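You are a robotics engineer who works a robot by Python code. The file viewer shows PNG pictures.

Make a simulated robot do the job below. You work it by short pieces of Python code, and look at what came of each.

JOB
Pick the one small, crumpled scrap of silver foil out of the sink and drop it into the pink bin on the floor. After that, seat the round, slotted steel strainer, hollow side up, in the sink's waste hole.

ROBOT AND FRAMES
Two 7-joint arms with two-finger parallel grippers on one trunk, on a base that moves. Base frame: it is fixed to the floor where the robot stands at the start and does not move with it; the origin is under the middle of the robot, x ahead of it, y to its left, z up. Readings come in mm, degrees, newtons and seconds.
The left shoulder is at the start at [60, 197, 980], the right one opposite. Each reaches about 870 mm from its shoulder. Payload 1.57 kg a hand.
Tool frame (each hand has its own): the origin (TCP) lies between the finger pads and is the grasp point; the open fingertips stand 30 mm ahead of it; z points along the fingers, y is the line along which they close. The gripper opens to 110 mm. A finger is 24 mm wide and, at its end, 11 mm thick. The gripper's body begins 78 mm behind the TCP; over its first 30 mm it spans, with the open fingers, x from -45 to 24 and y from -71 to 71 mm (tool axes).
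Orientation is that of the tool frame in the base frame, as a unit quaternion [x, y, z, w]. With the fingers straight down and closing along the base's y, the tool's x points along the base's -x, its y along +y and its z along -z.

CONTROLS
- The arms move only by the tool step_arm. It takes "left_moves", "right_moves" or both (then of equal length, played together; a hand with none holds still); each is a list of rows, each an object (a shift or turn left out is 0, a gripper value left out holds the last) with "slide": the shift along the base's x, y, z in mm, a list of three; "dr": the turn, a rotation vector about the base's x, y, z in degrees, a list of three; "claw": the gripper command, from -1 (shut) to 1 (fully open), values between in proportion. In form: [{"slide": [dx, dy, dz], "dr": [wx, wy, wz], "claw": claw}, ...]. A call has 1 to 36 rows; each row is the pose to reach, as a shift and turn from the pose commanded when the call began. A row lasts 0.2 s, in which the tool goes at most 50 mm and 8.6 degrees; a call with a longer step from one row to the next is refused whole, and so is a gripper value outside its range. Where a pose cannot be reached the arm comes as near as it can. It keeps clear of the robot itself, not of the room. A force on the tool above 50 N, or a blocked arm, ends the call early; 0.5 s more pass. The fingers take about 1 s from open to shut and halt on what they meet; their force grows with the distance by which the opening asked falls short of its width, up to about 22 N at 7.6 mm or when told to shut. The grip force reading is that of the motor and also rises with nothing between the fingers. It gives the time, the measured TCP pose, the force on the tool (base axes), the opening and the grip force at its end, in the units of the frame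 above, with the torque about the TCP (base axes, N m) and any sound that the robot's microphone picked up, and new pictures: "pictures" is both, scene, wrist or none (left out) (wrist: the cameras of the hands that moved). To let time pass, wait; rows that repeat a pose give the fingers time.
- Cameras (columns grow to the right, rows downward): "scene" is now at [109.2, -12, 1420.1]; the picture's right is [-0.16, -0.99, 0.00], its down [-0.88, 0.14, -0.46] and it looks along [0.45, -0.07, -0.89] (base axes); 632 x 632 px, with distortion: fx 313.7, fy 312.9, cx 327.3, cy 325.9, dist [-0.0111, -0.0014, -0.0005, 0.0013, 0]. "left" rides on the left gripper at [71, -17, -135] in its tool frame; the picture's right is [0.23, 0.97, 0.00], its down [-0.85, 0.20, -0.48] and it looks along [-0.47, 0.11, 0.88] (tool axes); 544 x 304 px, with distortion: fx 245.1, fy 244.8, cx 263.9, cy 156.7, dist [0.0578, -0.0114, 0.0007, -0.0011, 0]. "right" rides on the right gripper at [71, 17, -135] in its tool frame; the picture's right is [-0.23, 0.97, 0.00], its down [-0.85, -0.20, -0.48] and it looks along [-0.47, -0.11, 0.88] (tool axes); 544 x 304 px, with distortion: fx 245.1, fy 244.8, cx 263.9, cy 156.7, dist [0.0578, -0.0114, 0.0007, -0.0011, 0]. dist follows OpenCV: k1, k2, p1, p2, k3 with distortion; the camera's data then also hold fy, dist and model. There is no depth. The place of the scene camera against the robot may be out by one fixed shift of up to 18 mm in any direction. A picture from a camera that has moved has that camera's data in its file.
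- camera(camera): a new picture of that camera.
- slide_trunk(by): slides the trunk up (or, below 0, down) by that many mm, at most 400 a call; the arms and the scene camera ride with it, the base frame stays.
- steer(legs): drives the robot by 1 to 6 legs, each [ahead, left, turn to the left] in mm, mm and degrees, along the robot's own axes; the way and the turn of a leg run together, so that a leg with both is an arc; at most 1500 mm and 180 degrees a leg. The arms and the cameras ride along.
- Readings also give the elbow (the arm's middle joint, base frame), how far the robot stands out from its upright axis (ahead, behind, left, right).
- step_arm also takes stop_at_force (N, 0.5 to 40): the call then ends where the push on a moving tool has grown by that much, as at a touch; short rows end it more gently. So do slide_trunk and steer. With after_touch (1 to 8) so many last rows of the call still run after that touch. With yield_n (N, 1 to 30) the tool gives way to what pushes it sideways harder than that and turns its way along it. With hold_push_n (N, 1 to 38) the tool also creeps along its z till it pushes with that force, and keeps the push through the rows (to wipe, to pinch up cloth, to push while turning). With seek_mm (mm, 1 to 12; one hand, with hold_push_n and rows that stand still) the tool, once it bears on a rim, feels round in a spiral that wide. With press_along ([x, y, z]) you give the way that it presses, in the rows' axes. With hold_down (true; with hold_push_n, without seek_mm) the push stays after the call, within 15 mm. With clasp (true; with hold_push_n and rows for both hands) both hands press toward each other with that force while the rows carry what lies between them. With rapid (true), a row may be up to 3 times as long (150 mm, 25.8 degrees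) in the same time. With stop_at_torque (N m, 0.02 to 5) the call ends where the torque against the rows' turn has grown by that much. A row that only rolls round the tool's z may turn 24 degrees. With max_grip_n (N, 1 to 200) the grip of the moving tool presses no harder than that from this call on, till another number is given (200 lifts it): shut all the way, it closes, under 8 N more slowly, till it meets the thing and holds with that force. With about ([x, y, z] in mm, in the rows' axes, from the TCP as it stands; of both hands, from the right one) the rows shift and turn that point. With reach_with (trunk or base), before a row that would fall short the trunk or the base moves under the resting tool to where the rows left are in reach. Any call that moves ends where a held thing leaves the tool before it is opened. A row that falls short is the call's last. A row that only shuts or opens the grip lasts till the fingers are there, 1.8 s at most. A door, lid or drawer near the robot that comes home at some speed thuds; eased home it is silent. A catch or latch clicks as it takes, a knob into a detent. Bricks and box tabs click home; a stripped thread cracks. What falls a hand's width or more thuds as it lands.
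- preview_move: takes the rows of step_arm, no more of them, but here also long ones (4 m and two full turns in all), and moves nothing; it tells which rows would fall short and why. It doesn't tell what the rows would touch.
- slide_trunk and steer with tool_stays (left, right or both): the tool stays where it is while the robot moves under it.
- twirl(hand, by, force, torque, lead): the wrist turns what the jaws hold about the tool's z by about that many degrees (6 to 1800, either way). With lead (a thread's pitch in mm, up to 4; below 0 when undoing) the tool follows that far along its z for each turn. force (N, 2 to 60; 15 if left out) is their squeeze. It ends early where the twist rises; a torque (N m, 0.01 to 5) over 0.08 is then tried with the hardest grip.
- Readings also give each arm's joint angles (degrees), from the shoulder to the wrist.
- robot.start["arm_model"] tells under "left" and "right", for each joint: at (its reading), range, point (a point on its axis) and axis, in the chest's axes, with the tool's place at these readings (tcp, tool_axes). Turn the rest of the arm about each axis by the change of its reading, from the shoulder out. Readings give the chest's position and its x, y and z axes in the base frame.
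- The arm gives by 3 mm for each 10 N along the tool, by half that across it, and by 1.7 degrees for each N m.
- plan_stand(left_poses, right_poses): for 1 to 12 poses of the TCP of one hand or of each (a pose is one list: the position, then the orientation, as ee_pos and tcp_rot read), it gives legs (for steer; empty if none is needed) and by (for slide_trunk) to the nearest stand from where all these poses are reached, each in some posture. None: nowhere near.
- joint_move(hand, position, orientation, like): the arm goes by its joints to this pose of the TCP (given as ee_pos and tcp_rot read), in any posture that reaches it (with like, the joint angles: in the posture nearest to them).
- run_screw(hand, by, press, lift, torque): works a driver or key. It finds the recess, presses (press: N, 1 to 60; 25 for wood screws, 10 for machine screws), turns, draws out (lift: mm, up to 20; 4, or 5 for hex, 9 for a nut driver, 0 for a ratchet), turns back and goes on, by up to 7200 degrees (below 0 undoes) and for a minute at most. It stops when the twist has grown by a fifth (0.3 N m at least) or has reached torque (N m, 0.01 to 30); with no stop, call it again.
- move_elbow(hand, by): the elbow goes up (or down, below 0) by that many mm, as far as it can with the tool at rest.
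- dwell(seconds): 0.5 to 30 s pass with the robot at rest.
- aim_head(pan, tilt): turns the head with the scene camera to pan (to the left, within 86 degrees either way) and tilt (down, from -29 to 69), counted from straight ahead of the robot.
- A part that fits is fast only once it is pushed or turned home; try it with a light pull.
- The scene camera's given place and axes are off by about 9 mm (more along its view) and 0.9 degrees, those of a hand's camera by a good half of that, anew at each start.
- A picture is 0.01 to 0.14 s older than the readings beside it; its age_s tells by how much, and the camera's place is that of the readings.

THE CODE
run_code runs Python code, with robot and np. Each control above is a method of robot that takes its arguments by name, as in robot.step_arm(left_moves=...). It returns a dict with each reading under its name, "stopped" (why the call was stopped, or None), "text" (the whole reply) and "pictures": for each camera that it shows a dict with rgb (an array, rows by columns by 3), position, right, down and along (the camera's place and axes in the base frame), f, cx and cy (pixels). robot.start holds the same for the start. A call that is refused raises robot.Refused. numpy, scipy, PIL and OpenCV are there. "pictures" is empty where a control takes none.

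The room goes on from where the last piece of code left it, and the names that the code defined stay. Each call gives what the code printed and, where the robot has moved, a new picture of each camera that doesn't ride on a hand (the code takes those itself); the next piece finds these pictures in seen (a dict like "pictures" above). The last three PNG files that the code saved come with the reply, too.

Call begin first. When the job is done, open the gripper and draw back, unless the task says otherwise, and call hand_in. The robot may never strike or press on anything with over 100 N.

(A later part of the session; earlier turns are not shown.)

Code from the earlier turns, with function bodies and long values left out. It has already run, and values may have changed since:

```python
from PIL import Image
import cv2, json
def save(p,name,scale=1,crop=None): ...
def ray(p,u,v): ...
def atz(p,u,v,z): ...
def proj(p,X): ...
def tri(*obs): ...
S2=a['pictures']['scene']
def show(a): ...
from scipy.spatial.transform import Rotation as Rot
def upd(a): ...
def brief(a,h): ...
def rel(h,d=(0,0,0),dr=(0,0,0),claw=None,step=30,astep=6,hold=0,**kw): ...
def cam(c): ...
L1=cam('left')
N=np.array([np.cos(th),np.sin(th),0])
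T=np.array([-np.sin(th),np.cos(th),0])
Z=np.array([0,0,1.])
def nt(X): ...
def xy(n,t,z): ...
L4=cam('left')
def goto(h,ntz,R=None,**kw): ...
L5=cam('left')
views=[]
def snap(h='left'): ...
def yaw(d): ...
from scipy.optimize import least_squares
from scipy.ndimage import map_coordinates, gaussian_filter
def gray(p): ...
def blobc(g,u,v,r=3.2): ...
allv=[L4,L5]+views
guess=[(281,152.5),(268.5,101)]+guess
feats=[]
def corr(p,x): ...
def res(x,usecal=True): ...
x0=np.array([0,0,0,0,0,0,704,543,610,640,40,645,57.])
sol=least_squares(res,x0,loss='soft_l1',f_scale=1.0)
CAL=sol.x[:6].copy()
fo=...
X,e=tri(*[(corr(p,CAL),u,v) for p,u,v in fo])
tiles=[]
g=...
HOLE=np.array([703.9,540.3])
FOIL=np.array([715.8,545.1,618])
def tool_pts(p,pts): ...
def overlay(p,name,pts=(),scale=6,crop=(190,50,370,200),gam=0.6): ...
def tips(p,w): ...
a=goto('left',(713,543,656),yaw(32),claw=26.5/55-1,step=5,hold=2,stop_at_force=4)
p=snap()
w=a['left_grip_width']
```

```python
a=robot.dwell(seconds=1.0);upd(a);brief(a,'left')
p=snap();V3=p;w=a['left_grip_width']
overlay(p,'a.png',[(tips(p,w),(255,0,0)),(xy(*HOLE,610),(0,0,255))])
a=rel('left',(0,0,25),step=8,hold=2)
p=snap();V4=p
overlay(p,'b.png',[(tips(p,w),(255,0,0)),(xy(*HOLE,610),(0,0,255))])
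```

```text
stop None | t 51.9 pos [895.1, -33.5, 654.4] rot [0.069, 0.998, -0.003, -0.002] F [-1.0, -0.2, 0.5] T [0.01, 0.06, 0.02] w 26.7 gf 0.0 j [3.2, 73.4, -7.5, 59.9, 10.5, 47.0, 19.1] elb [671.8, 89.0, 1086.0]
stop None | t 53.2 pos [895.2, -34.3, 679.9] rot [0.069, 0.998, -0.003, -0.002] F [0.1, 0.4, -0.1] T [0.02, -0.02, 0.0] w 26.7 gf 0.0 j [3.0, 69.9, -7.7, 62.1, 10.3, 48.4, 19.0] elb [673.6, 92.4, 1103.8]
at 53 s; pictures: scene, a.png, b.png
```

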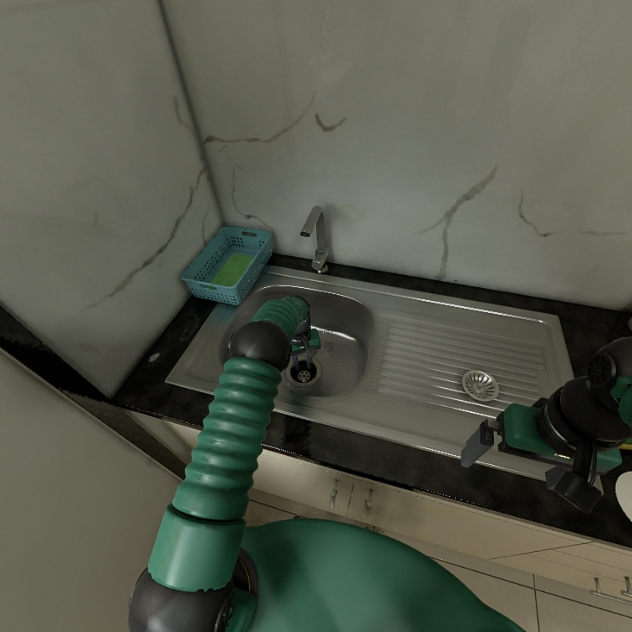

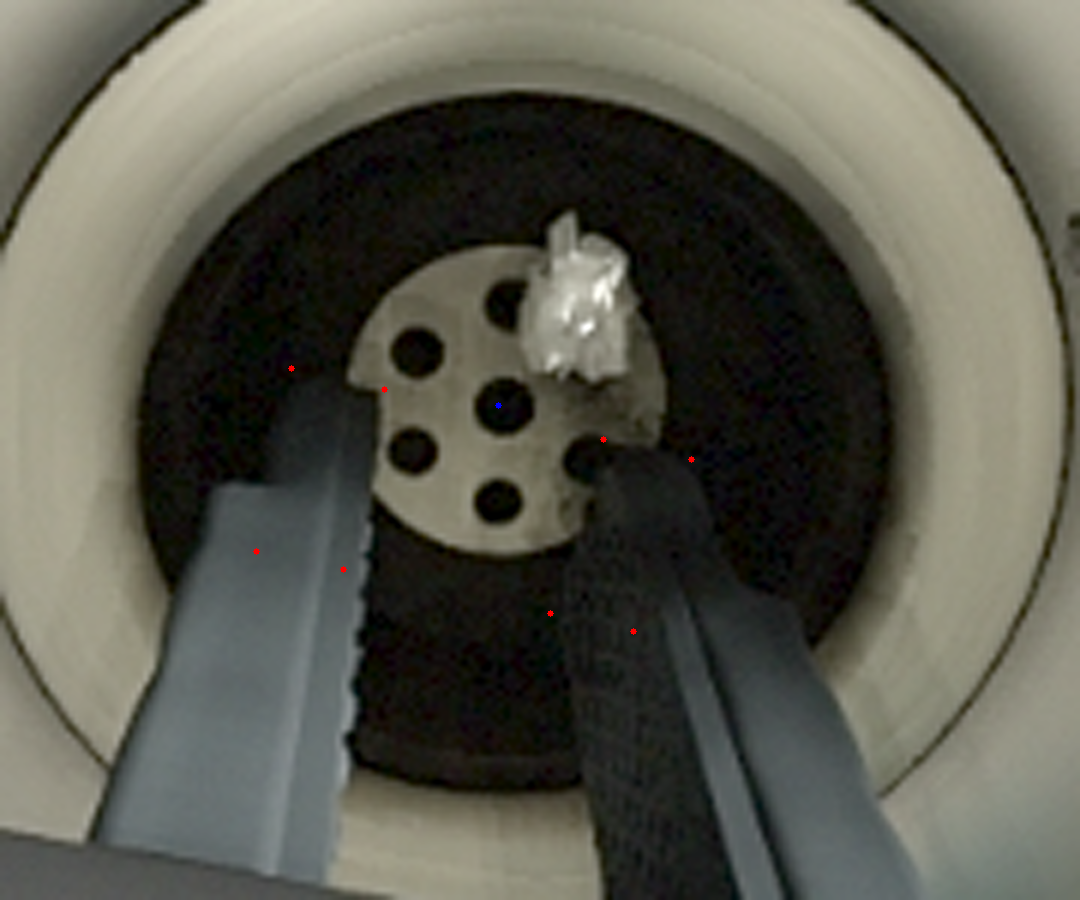

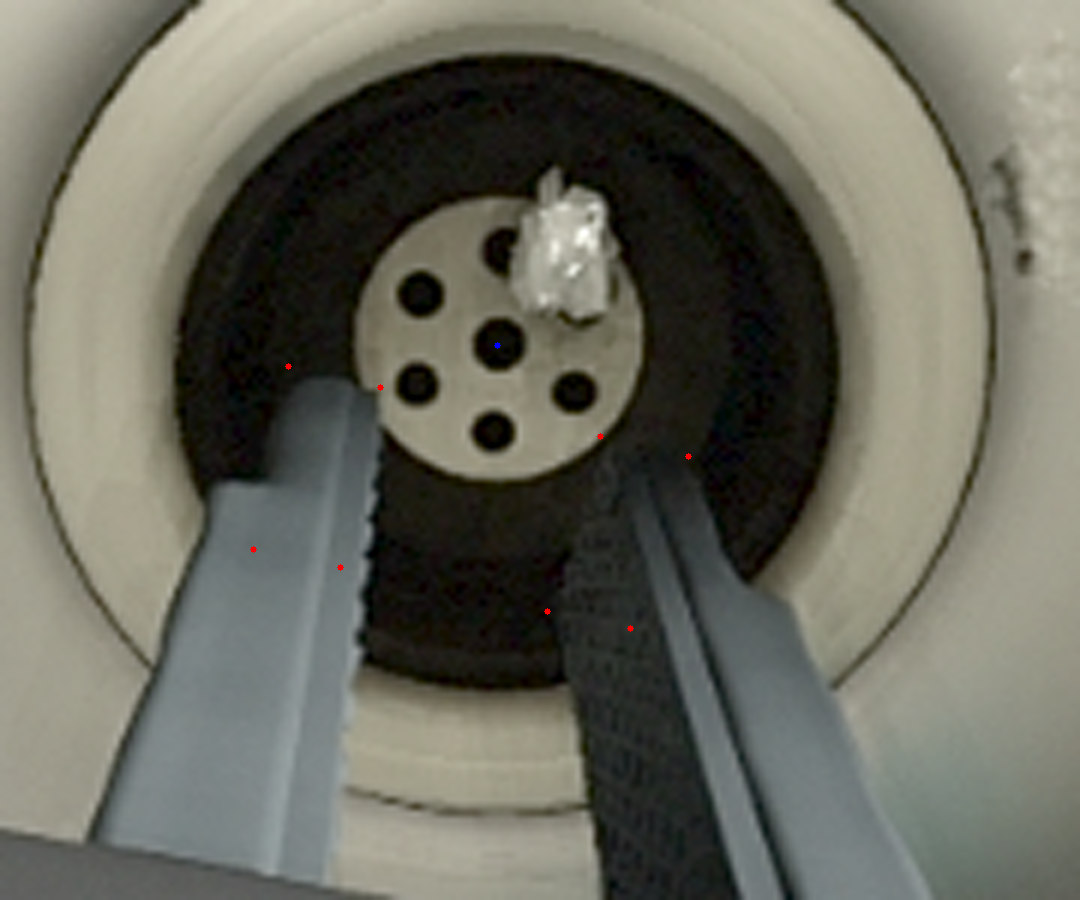

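```python
a=rel('left',(0,0,15),step=10)
vs=[]
for ntz,y in [((715,505,700),0),((715,580,700),0),((750,545,700),0),((700,545,700),-35),((715,545,695),0)]:
    a=goto('left',ntz,yaw(y),claw=0,step=15,hold=2)
    vs.append(snap())
def rect(p,z,c=HOLE,half=30,s=7,gam=0.6):
    # top-down rectified view: image up = +n, left = +t
    k=np.arange(-half*s,half*s)/s
    nn=c[0]-k[:,None]+0*k[None];tt=c[1]-k[None]+0*k[:,None]
    P=nn[...,None]*N+tt[...,None]*T+Z*z
    uv=proj(corr(p,CAL),P.reshape(-1,3)).reshape(len(k),len(k),2).astype(np.float32)
    g=np.asarray(p['rgb']).astype(float);g=(255*(g/255)**gam*1.2).clip(0,255).astype(np.uint8)
    im=cv2.remap(g,uv[...,0],uv[...,1],cv2.INTER_CUBIC)
    for m in range(-half+half%10,half,10):
        for m2 in range(-half+half%10,half,10): cv2.circle(im,(int((m+half)*s),int((m2+half)*s)),2,(255,0,0),-1)
    return im
def mosaic(ims,name,cols=3):
    ims=list(ims)
    while len(ims)%cols: ims.append(ims[0]*0)
    Image.fromarray(np.vstack([np.hstack(ims[i:i+cols]) for i in range(0,len(ims),cols)])).save(name)
mosaic([rect(p,618) for p in vs+[V3]],'a.png')
```

```text
stop None | t 54.0 pos [895.2, -34.4, 694.4] rot [0.069, 0.998, -0.004, -0.001] F [-0.5, 0.4, -0.1] T [0.02, 0.0, -0.02] w 26.7 gf 0.0 j [2.9, 67.8, -7.8, 63.3, 10.1, 49.3, 19.0] elb [668.3, 92.6, 1114.9]
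stop None | t 55.7 pos [874.2, -65.6, 701.8] rot [0.334, 0.943, 0.001, 0.001] F [-0.5, 0.5, 0.9] T [0.0, 0.0, 0.04] w 54.4 gf 0.1 j [1.8, 66.4, -2.0, 64.4, 2.3, 48.8, -3.8] elb [661.9, 88.2, 1122.0]
   nt [716.28 505.44 701.8 ]
stop None | t 57.3 pos [919.3, -6.5, 698.1] rot [0.337, 0.942, 0.0, 0.0] F [-0.3, -0.5, 0.1] T [-0.04, 0.03, -0.03] w 54.4 gf 0.1 j [9.8, 68.5, -1.5, 60.4, 1.8, 51.0, -11.6] elb [685.9, 119.5, 1108.9]
   nt [713.49 579.73 698.1 ]
stop None | t 58.7 pos [924.0, -57.8, 701.6] rot [0.337, 0.942, 0.001, 0.0] F [0.1, 0.3, 0.0] T [0.03, 0.01, -0.03] w 54.4 gf 0.1 j [5.8, 75.6, -1.7, 44.6, 1.8, 59.7, -7.3] elb [681.7, 97.2, 1069.0]
   nt [749.75 543.14 701.6 ]
stop None | t 60.4 pos [888.9, -23.8, 699.6] rot [0.608, 0.794, -0.001, 0.0] F [0.6, 0.3, 0.6] T [0.0, -0.02, 0.01] w 54.4 gf 0.0 j [10.3, 64.9, 5.1, 68.1, -6.0, 47.2, -39.5] elb [679.1, 115.8, 1130.5]
   nt [701.04 547.05 699.6 ]
stop None | t 62.1 pos [898.2, -33.9, 694.3] rot [0.334, 0.942, -0.001, -0.001] F [0.6, -0.1, 0.0] T [0.02, -0.02, 0.04] w 54.4 gf 0.0 j [6.0, 68.0, -2.2, 62.3, 2.9, 49.7, -8.5] elb [674.3, 100.1, 1111.6]
   nt [714.64 545.17 694.3 ]
at 62 s; pictures: scene, a.png
```

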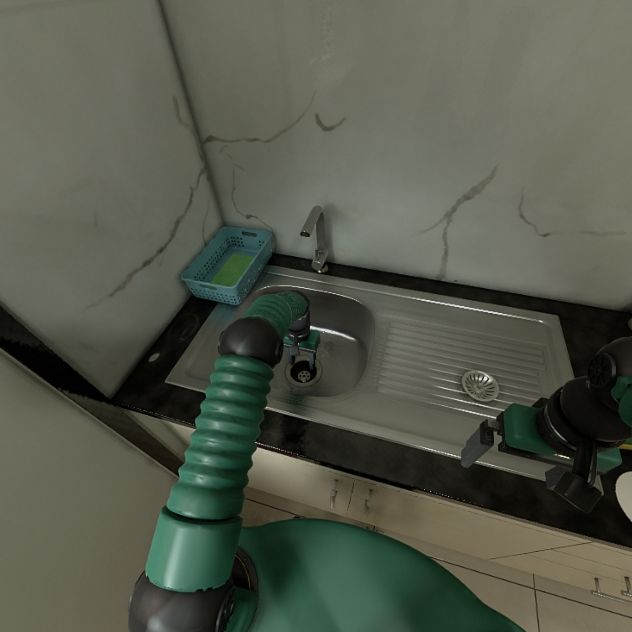

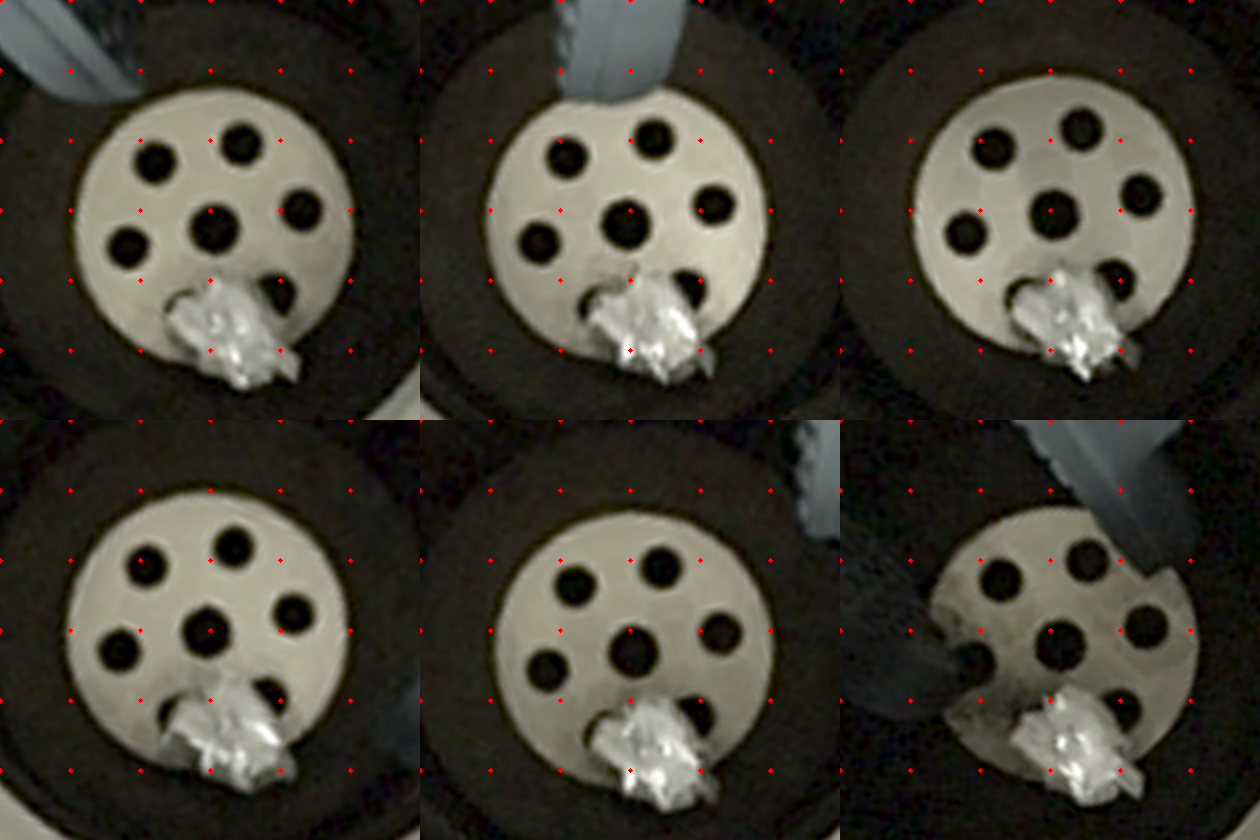

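```python
def rect2(p,z,lo=0,hi=45,half=45,s=6):
    q=dict(p);g=np.asarray(p['rgb']).astype(float);g=cv2.GaussianBlur(g,(0,0),0.7)
    q['rgb']=((g-lo)/(hi-lo)*255).clip(0,255)
    im=rect(q,z,half=half,s=s,gam=1)
    for r_ in(30,35,40):
        for an in np.radians(np.arange(0,360,10)): cv2.circle(im,(int((half+r_*np.cos(an))*s),int((half+r_*np.sin(an))*s)),1,(0,255,0),-1)
    return im
mosaic([rect2(p,610) for p in [vs[0],vs[1],vs[2],vs[4]]],'a.png',2)
# height of features via parallax
def rp(i,px,py,z=618,half=30,s=7):
    p=(vs+[V3])[i];X=xy(HOLE[0]-(py%420)/s+half,HOLE[1]-(px%420)/s+half,z);u,v=proj(corr(p,CAL),X)[0];return (corr(p,CAL),u,v)
X,e=tri(rp(0,214,229),rp(1,625,224),rp(2,1054,214),rp(3,206,631),rp(4,633,651),rp(5,1060,645));print('gratec',nt(X),e)
X,e=tri(rp(0,296,381),rp(1,712,376),rp(2,1134,368),rp(4,715,803),rp(5,1140,798));print('tail',nt(X),e)
X,e=tri(rp(0,245,388),rp(1,665,383),rp(2,1087,380),rp(3,250,793),rp(4,668,810),rp(5,1086,805));print('near',nt(X),e)
X,e=tri(rp(0,232,333),rp(1,652,330),rp(2,1073,325),rp(3,232,735),rp(4,652,752),rp(5,1075,745));print('mid',nt(X),e)
```

```text
gratec [703.14 540.33 613.68] [1.0, 0.3, 0.7, 1.9, 1.1, 0.5]
tail [680.46 528.31 614.01] [0.6, 0.5, 0.9, 0.7, 0.2]
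near [679.06 535.02 618.81] [0.7, 0.4, 0.6, 1.4, 1.0, 0.2]
mid [687.28 537.09 617.69] [0.9, 0.5, 0.2, 1.6, 0.7, 0.4]
at 62 s; pictures: a.png
```

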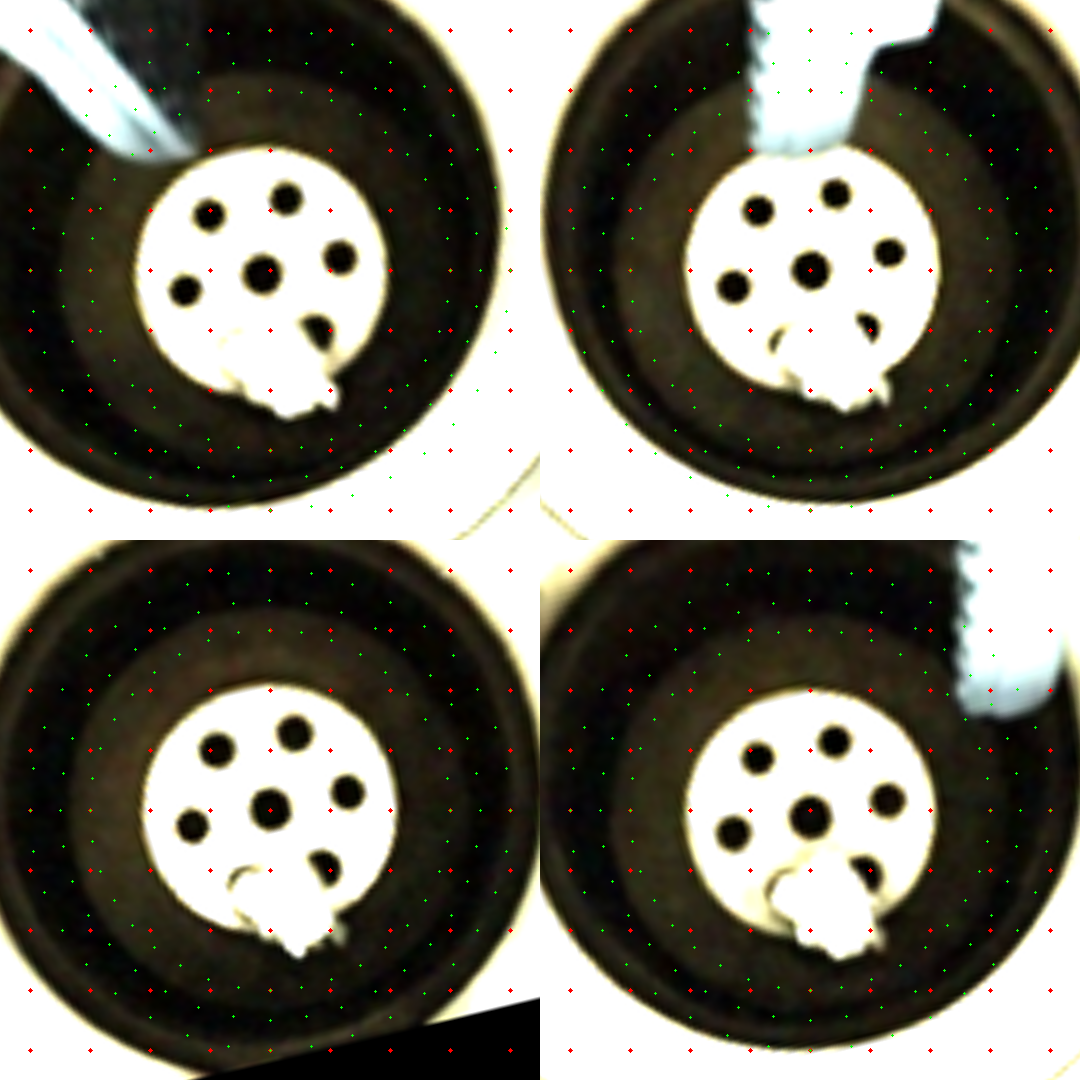

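```python
FOIL=np.array([687.3,537.1,617.7])
a=goto('left',(692.3,538.3,695),yaw(16),claw=30/55-1,step=10,hold=3)
a=goto('left',(692.3,538.3,668),yaw(16),step=3,hold=3,stop_at_force=4)
p=snap();w=a['left_grip_width']
def down_tips(p,w,z):
    P=tips(p,w);P[:,2]=z;return P
overlay(p,'a.png',[(tips(p,w),(255,0,0)),(down_tips(p,w,618),(255,255,0)),(xy(*FOIL),(0,255,0)),(xy(*HOLE,611),(0,0,255))])
```

```text
stop None | t 63.4 pos [875.4, -24.6, 695.4] rot [0.206, 0.979, 0.001, -0.001] F [1.1, -0.3, 0.4] T [0.01, 0.03, -0.01] w 29.3 gf 0.1 j [3.3, 63.7, -5.4, 71.7, 6.7, 44.9, 5.1] elb [662.3, 96.6, 1138.9]
   nt [691.13 537.84 695.4 ]
stop None | t 66.2 pos [878.3, -24.3, 667.8] rot [0.206, 0.979, 0.001, -0.001] F [-0.2, 0.4, 0.4] T [0.01, 0.0, 0.01] w 29.3 gf 0.1 j [3.7, 67.8, -5.2, 69.1, 6.8, 43.3, 4.9] elb [668.4, 92.5, 1113.4]
   nt [693.17 539.92 667.8 ]
at 66 s; pictures: scene, a.png
```

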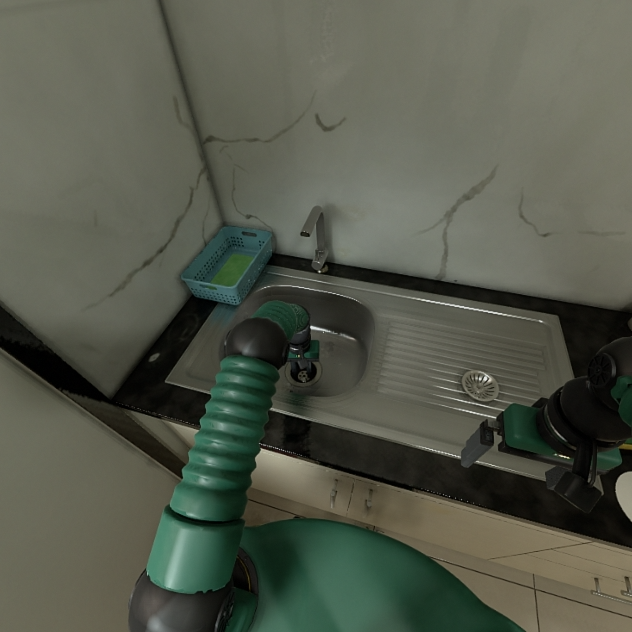

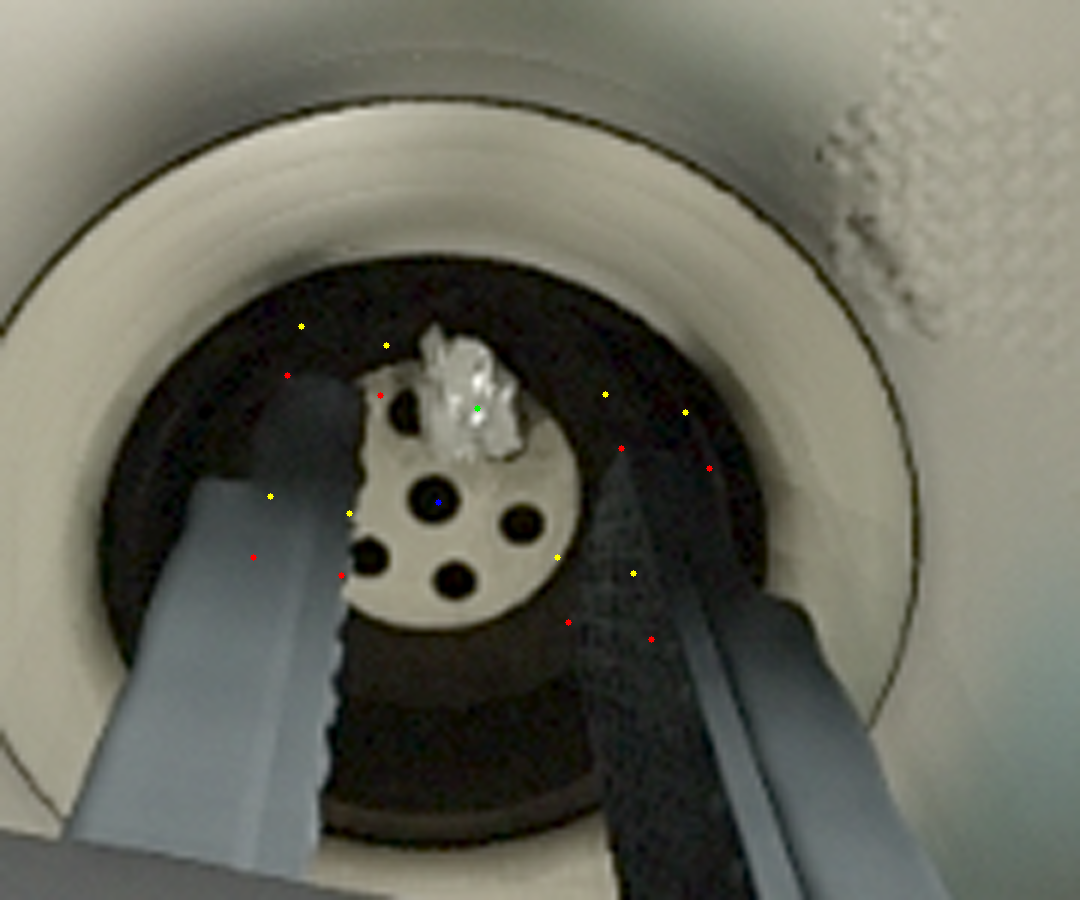

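```python
a=rel('left',(0,0,0),claw=26.5/55-1,hold=4)
a=rel('left',xy(-0.3,-0.3,-15),step=1.5,hold=3,stop_at_force=3)
p=snap();w=a['left_grip_width'];print(nt(p['tcp']))
overlay(p,'a.png',[(tips(p,w),(255,0,0)),(down_tips(p,w,618),(255,255,0)),(xy(*FOIL),(0,255,0)),(xy(*HOLE,611),(0,0,255))])
```

```text
stop None | t 67.4 pos [877.8, -24.2, 668.2] rot [0.206, 0.978, 0.0, 0.003] F [-0.1, -0.8, 0.0] T [0.01, 0.01, -0.02] w 26.6 gf 0.0 j [3.6, 67.4, -5.2, 70.0, 6.8, 42.4, 4.9] elb [669.8, 90.0, 1116.0]
stop None | t 70.4 pos [877.8, -25.5, 652.6] rot [0.206, 0.979, 0.0, 0.003] F [-0.7, -0.7, -0.1] T [0.0, 0.01, 0.02] w 26.6 gf 0.0 j [3.6, 69.8, -5.1, 68.2, 6.9, 41.8, 5.0] elb [672.8, 92.0, 1104.6]
[693.55 538.67 652.6 ]
at 70 s; pictures: scene, a.png
```

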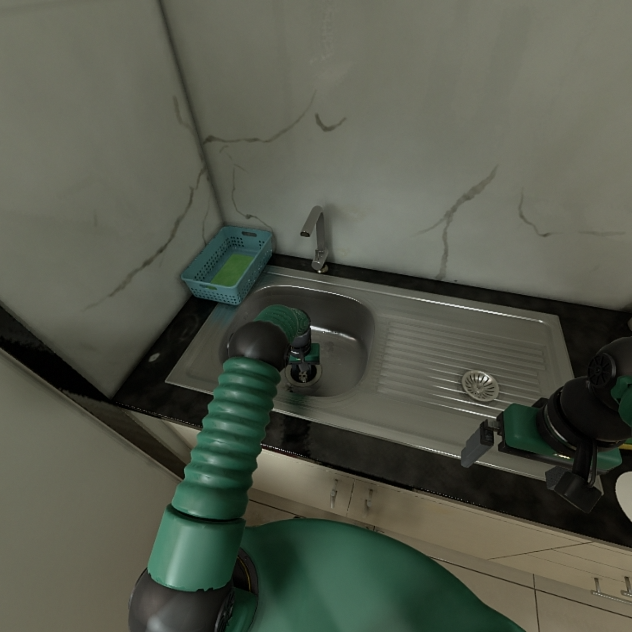

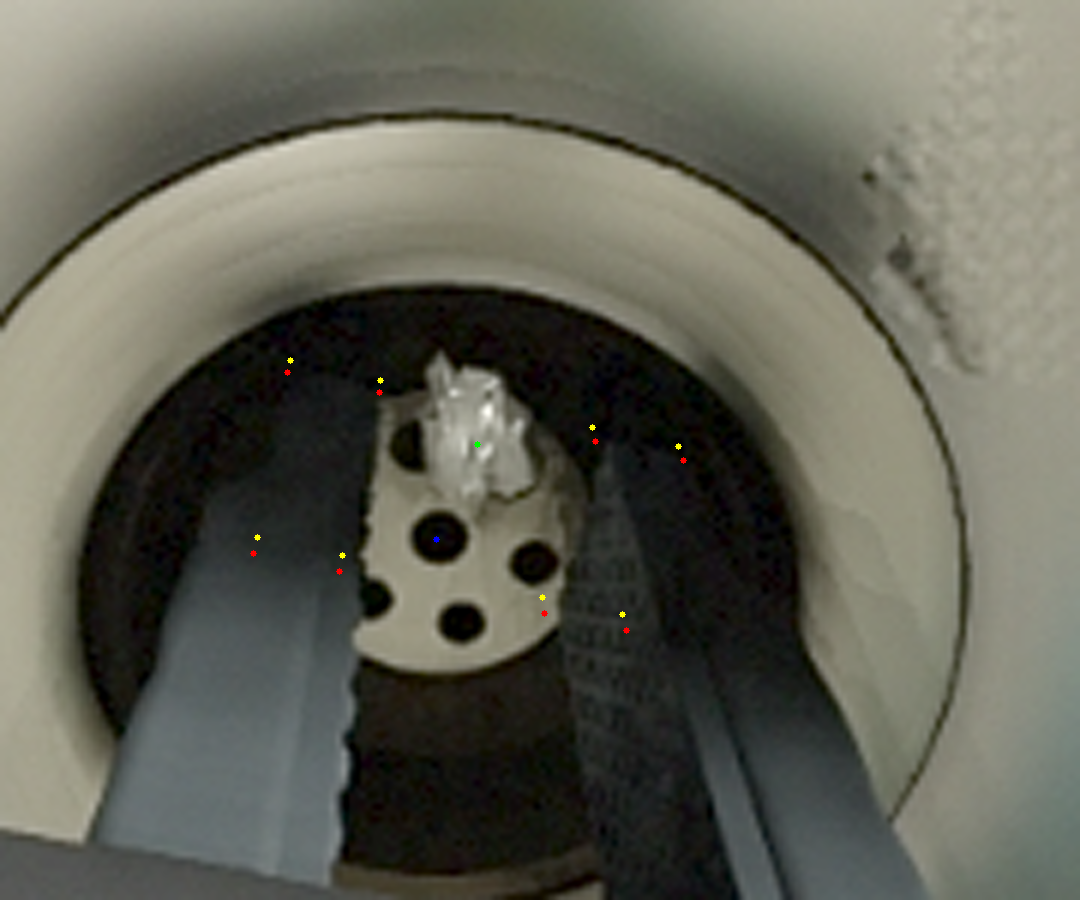

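```python
a=rel('left',xy(-1.5,-0.7,-15),step=0.8,stop_at_force=2.5)
print(a['text'][:400])
p=snap();w=a['left_grip_width'];print(nt(p['tcp']))
overlay(p,'a.png',[(tips(p,w),(255,0,0)),(xy(*FOIL),(0,255,0)),(xy(*HOLE,611),(0,0,255))])
```

```text
stop stopped in row 15 (left hand): the force on the tool changed by as much as was asked; the commanded pose now lies on the row's line, as far along as the tool got | t 73.9 pos [875.8, -24.8, 644.0] rot [0.206, 0.978, 0.0, 0.003] F [-0.1, 0.2, 1.5] T [-0.04, 0.01, -0.02] w 26.6 gf 0.2 j [3.6, 71.1, -4.9, 67.8, 7.0, 41.0, 5.0] elb [673.2, 88.8, 1098.4]
time_s: 73.9
left_ee_pos: [875.8, -24.8, 644.0]
left_tcp_rot: [0.206, 0.978, 0.0, 0.003]
left_ft_force: [-0.1, 0.2, 1.5]
left_wrist_torque: [-0.04, 0.01, -0.02]
left_grip_width: 26.6
left_grip_force: 0.2
left_joint angles: [3.6, 71.1, -4.9, 67.8, 7.0, 41.0, 5.0]
left_elbow: [673.2, 88.8, 1098.4]
right_ee_pos: [386.5, -193.0, 1022.7]
right_tcp_rot: [0.337, 0.942, 0.001, -0.001]
right_ft_force: [-0.
[691.56 537.94 644.  ]
at 74 s; pictures: scene, a.png
```

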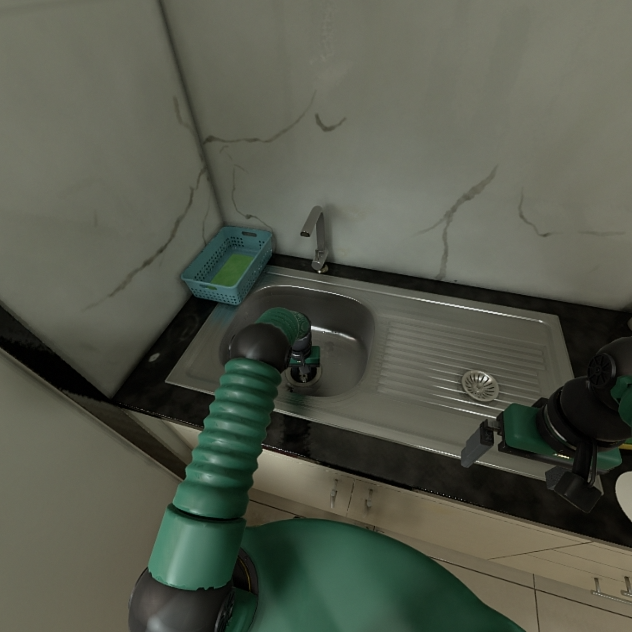

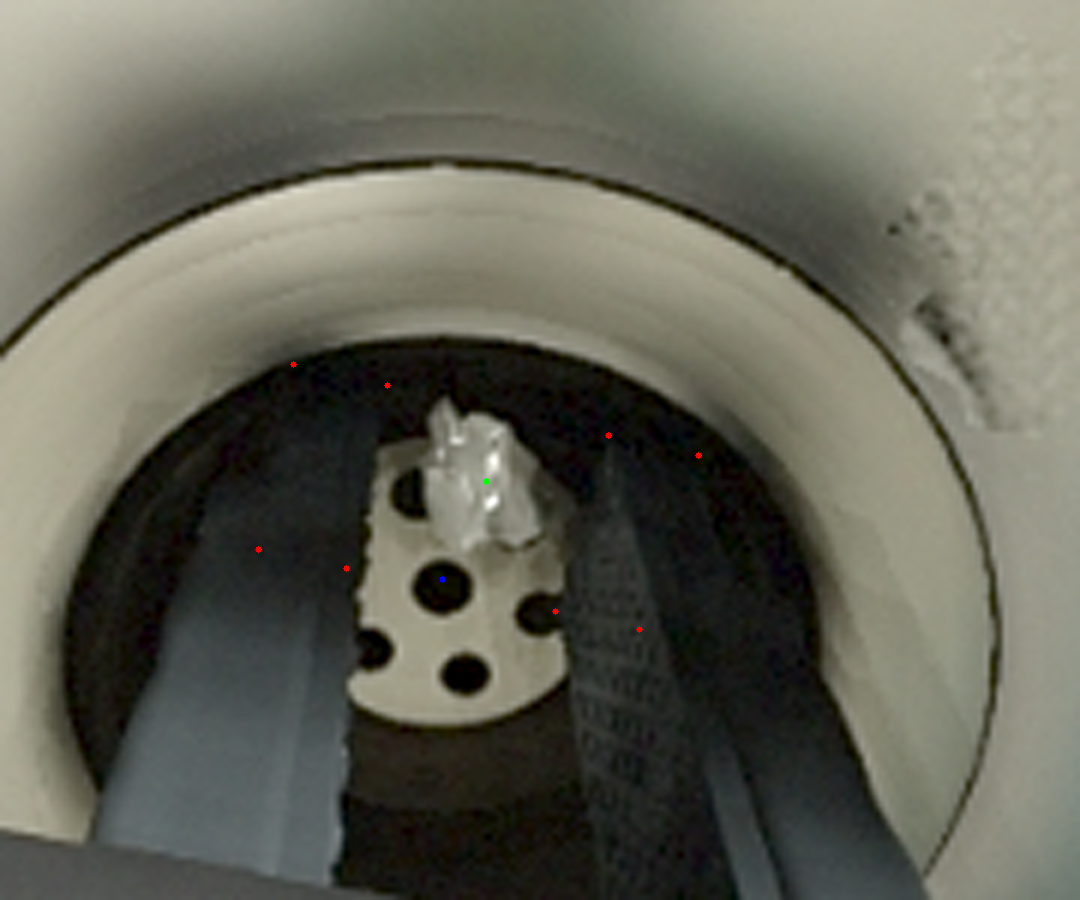

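```python
a=rel('left',(0,0,1.0),hold=1)
a=rel('left',(0,0,0),claw=-1,hold=7,max_grip_n=5)
p=snap();w=a['left_grip_width'];print(nt(p['tcp']))
overlay(p,'a.png',[])
```

```text
stop None | t 74.4 pos [875.9, -25.5, 643.6] rot [0.206, 0.978, 0.0, 0.003] F [0.3, 0.2, 0.9] T [-0.04, 0.05, -0.01] w 26.6 gf 0.1 j [3.6, 71.0, -5.0, 67.7, 6.9, 41.1, 5.1] elb [674.4, 91.8, 1097.9]
stop None | t 77.0 pos [876.4, -23.6, 644.0] rot [0.206, 0.979, 0.0, 0.001] F [0.8, -0.3, -0.3] T [0.01, 0.04, -0.01] w 16.6 gf 5.1 j [3.7, 71.0, -5.0, 67.7, 6.9, 41.3, 5.0] elb [674.0, 88.4, 1098.7]
[691.26 539.25 644.  ]
at 77 s; pictures: scene, a.png
```

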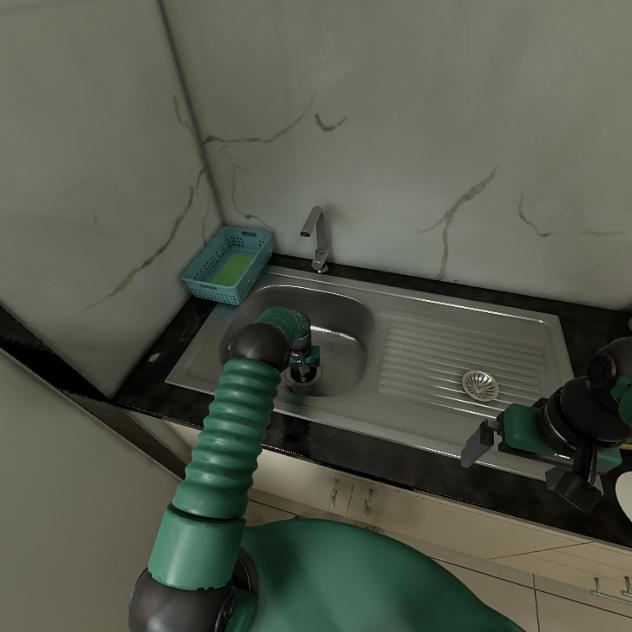

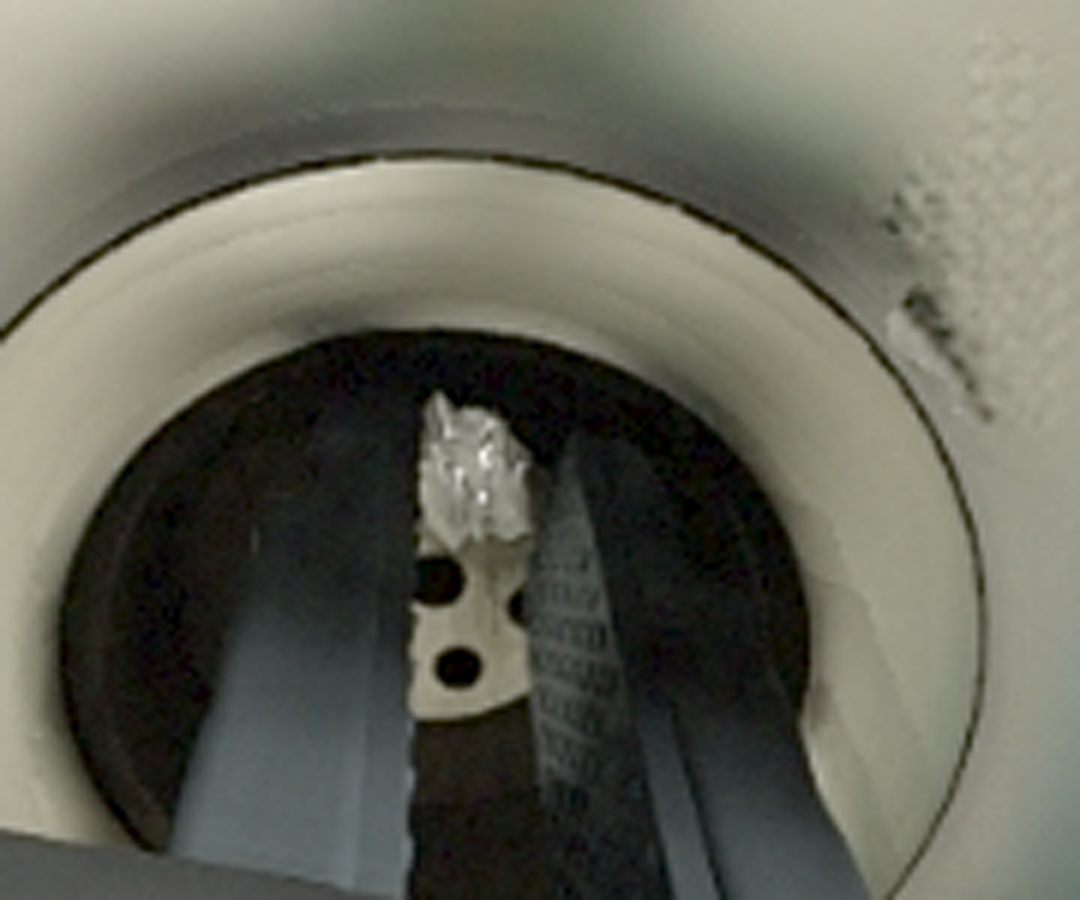

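```python
a=rel('left',xy(2,0,20),step=2.5,hold=2)
p=snap();overlay(p,'a.png',[])
if a['left_grip_width']>8:
    a=rel('left',xy(5,0,50),step=6,hold=2)
    p=snap();overlay(p,'b.png',[],crop=(170,0,390,190),scale=5)
```

```text
stop None | t 79.3 pos [876.5, -26.2, 664.0] rot [0.206, 0.979, 0.0, 0.001] F [0.6, 0.1, -0.2] T [0.0, 0.0, 0.0] w 16.6 gf 4.7 j [3.4, 68.5, -5.1, 68.7, 6.8, 42.8, 5.2] elb [669.5, 93.4, 1112.8]
stop None | t 81.6 pos [881.4, -29.8, 714.0] rot [0.206, 0.979, 0.0, 0.001] F [0.6, 0.6, 0.1] T [-0.01, 0.01, 0.03] w 16.6 gf 4.3 j [3.2, 62.5, -5.5, 70.2, 6.4, 47.4, 5.4] elb [661.6, 97.2, 1142.7]
at 82 s; pictures: scene, a.png, b.png
```

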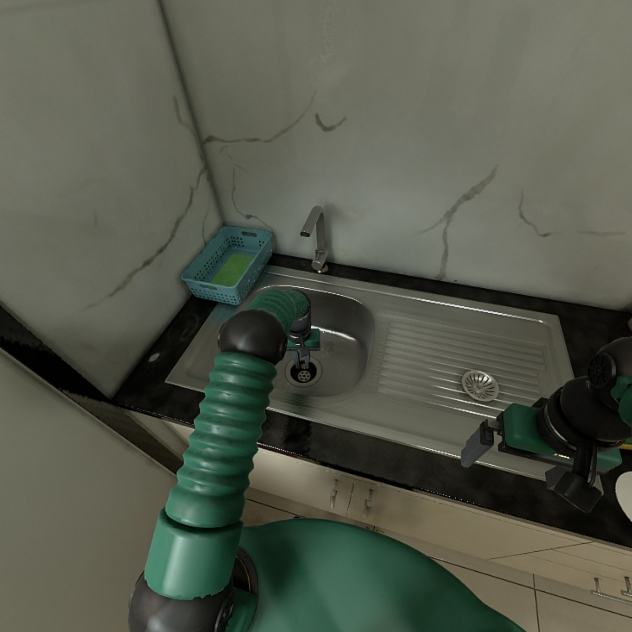

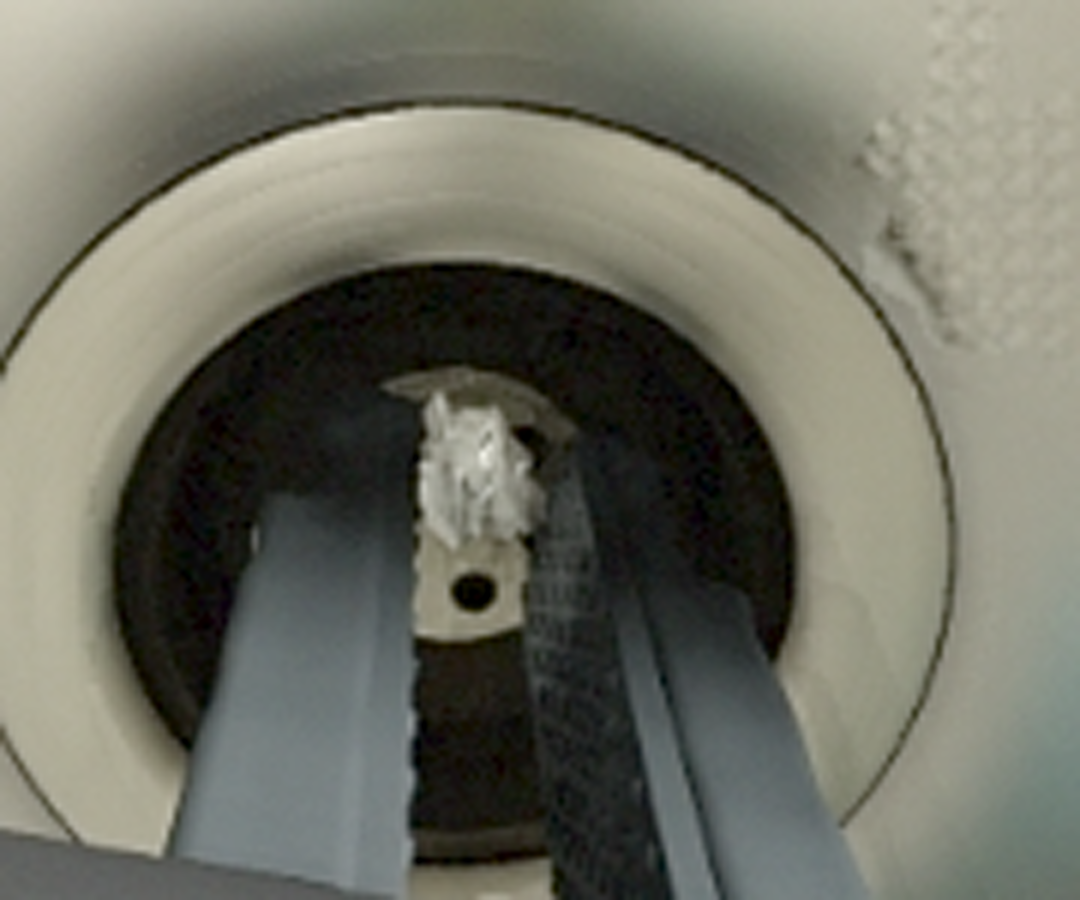

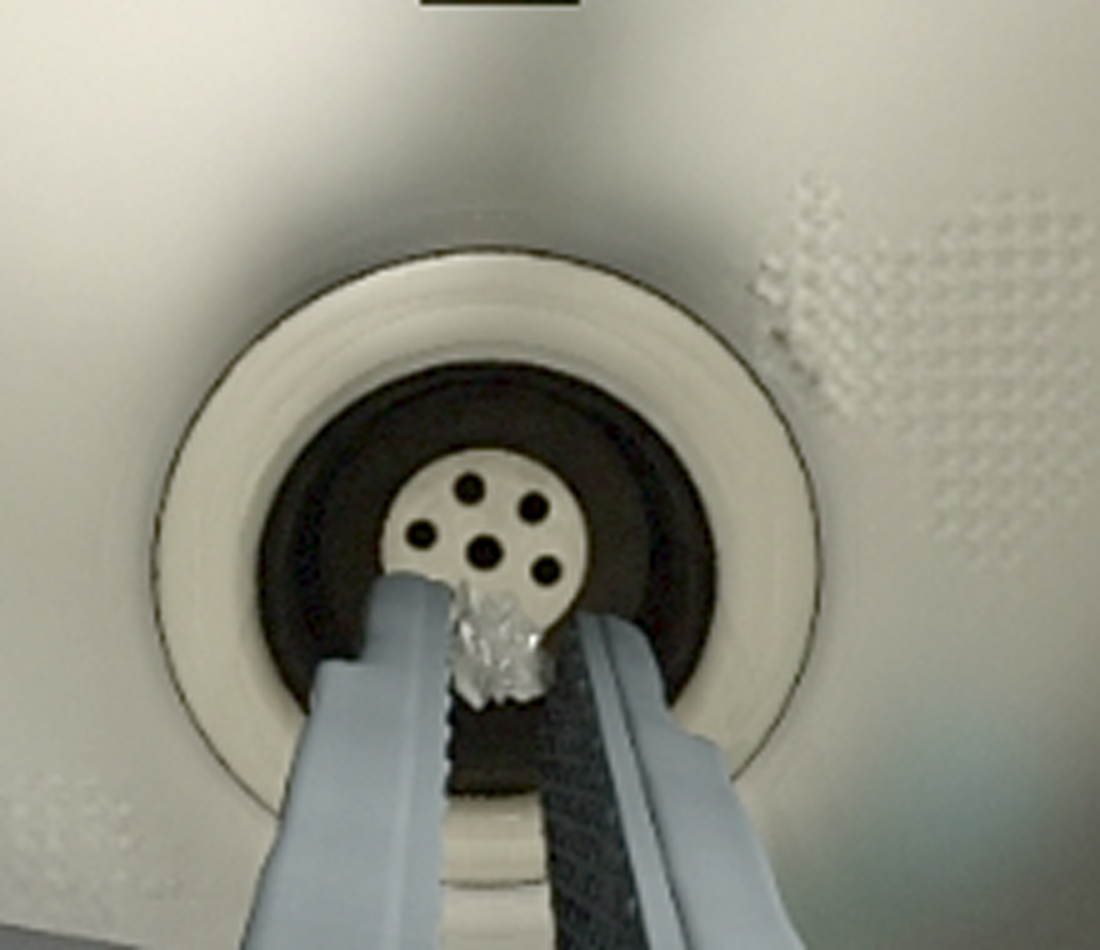

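```python
a=goto('left',(690,535,910),yaw(0),step=15,hold=1)
a=goto('left',(540,520,910),yaw(0),step=15,hold=1)
p=snap();save(p,'l.png',2)
print('room corner',nt(atz(L1,497,66,0)),'backwall',nt(atz(L1,440,2,0)),'leftwall',nt(atz(L1,340,218,0)))
print('sill',nt(atz(S2,410/1.5,420/1.5,900)),nt(atz(S2,410/1.5,420/1.5,1000)))
a=robot.aim_head(pan=86,tilt=55);upd(a);S8=a['pictures']['scene'];save(S8,'a.png',1.5)
a=robot.aim_head(pan=-86,tilt=55);upd(a);S9=a['pictures']['scene'];save(S9,'b.png',1.5)
a=robot.aim_head(pan=30,tilt=62);upd(a)
```

```text
stop None | t 85.0 pos [874.0, -25.0, 910.6] rot [0.335, 0.942, -0.002, 0.0] F [-0.3, -0.4, 0.4] T [-0.01, 0.0, -0.02] w 16.6 gf 4.6 j [4.7, 42.0, -2.9, 69.7, 2.2, 68.1, -7.5] elb [617.0, 134.4, 1242.4]
   nt [690.3  536.64 910.6 ]
stop None | t 87.5 pos [745.8, 56.3, 909.0] rot [0.339, 0.941, 0.003, 0.003] F [-0.2, 0.1, -0.5] T [-0.02, -0.03, -0.01] w 16.6 gf 5.1 j [3.2, 15.8, -3.2, 112.7, 0.6, 51.2, -7.0] elb [522.1, 199.2, 1316.6]
   nt [539.67 517.83 909.  ]
room corner [-1430.04   871.09     0.  ] backwall [-1407.38   354.46     0.  ] leftwall [-83.19 915.08   0.  ]
sill [  29.82 1047.75  900.  ] [  32.45  882.59 1000.  ]
at 95 s; pictures: scene, l.png, a.png, b.png
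```

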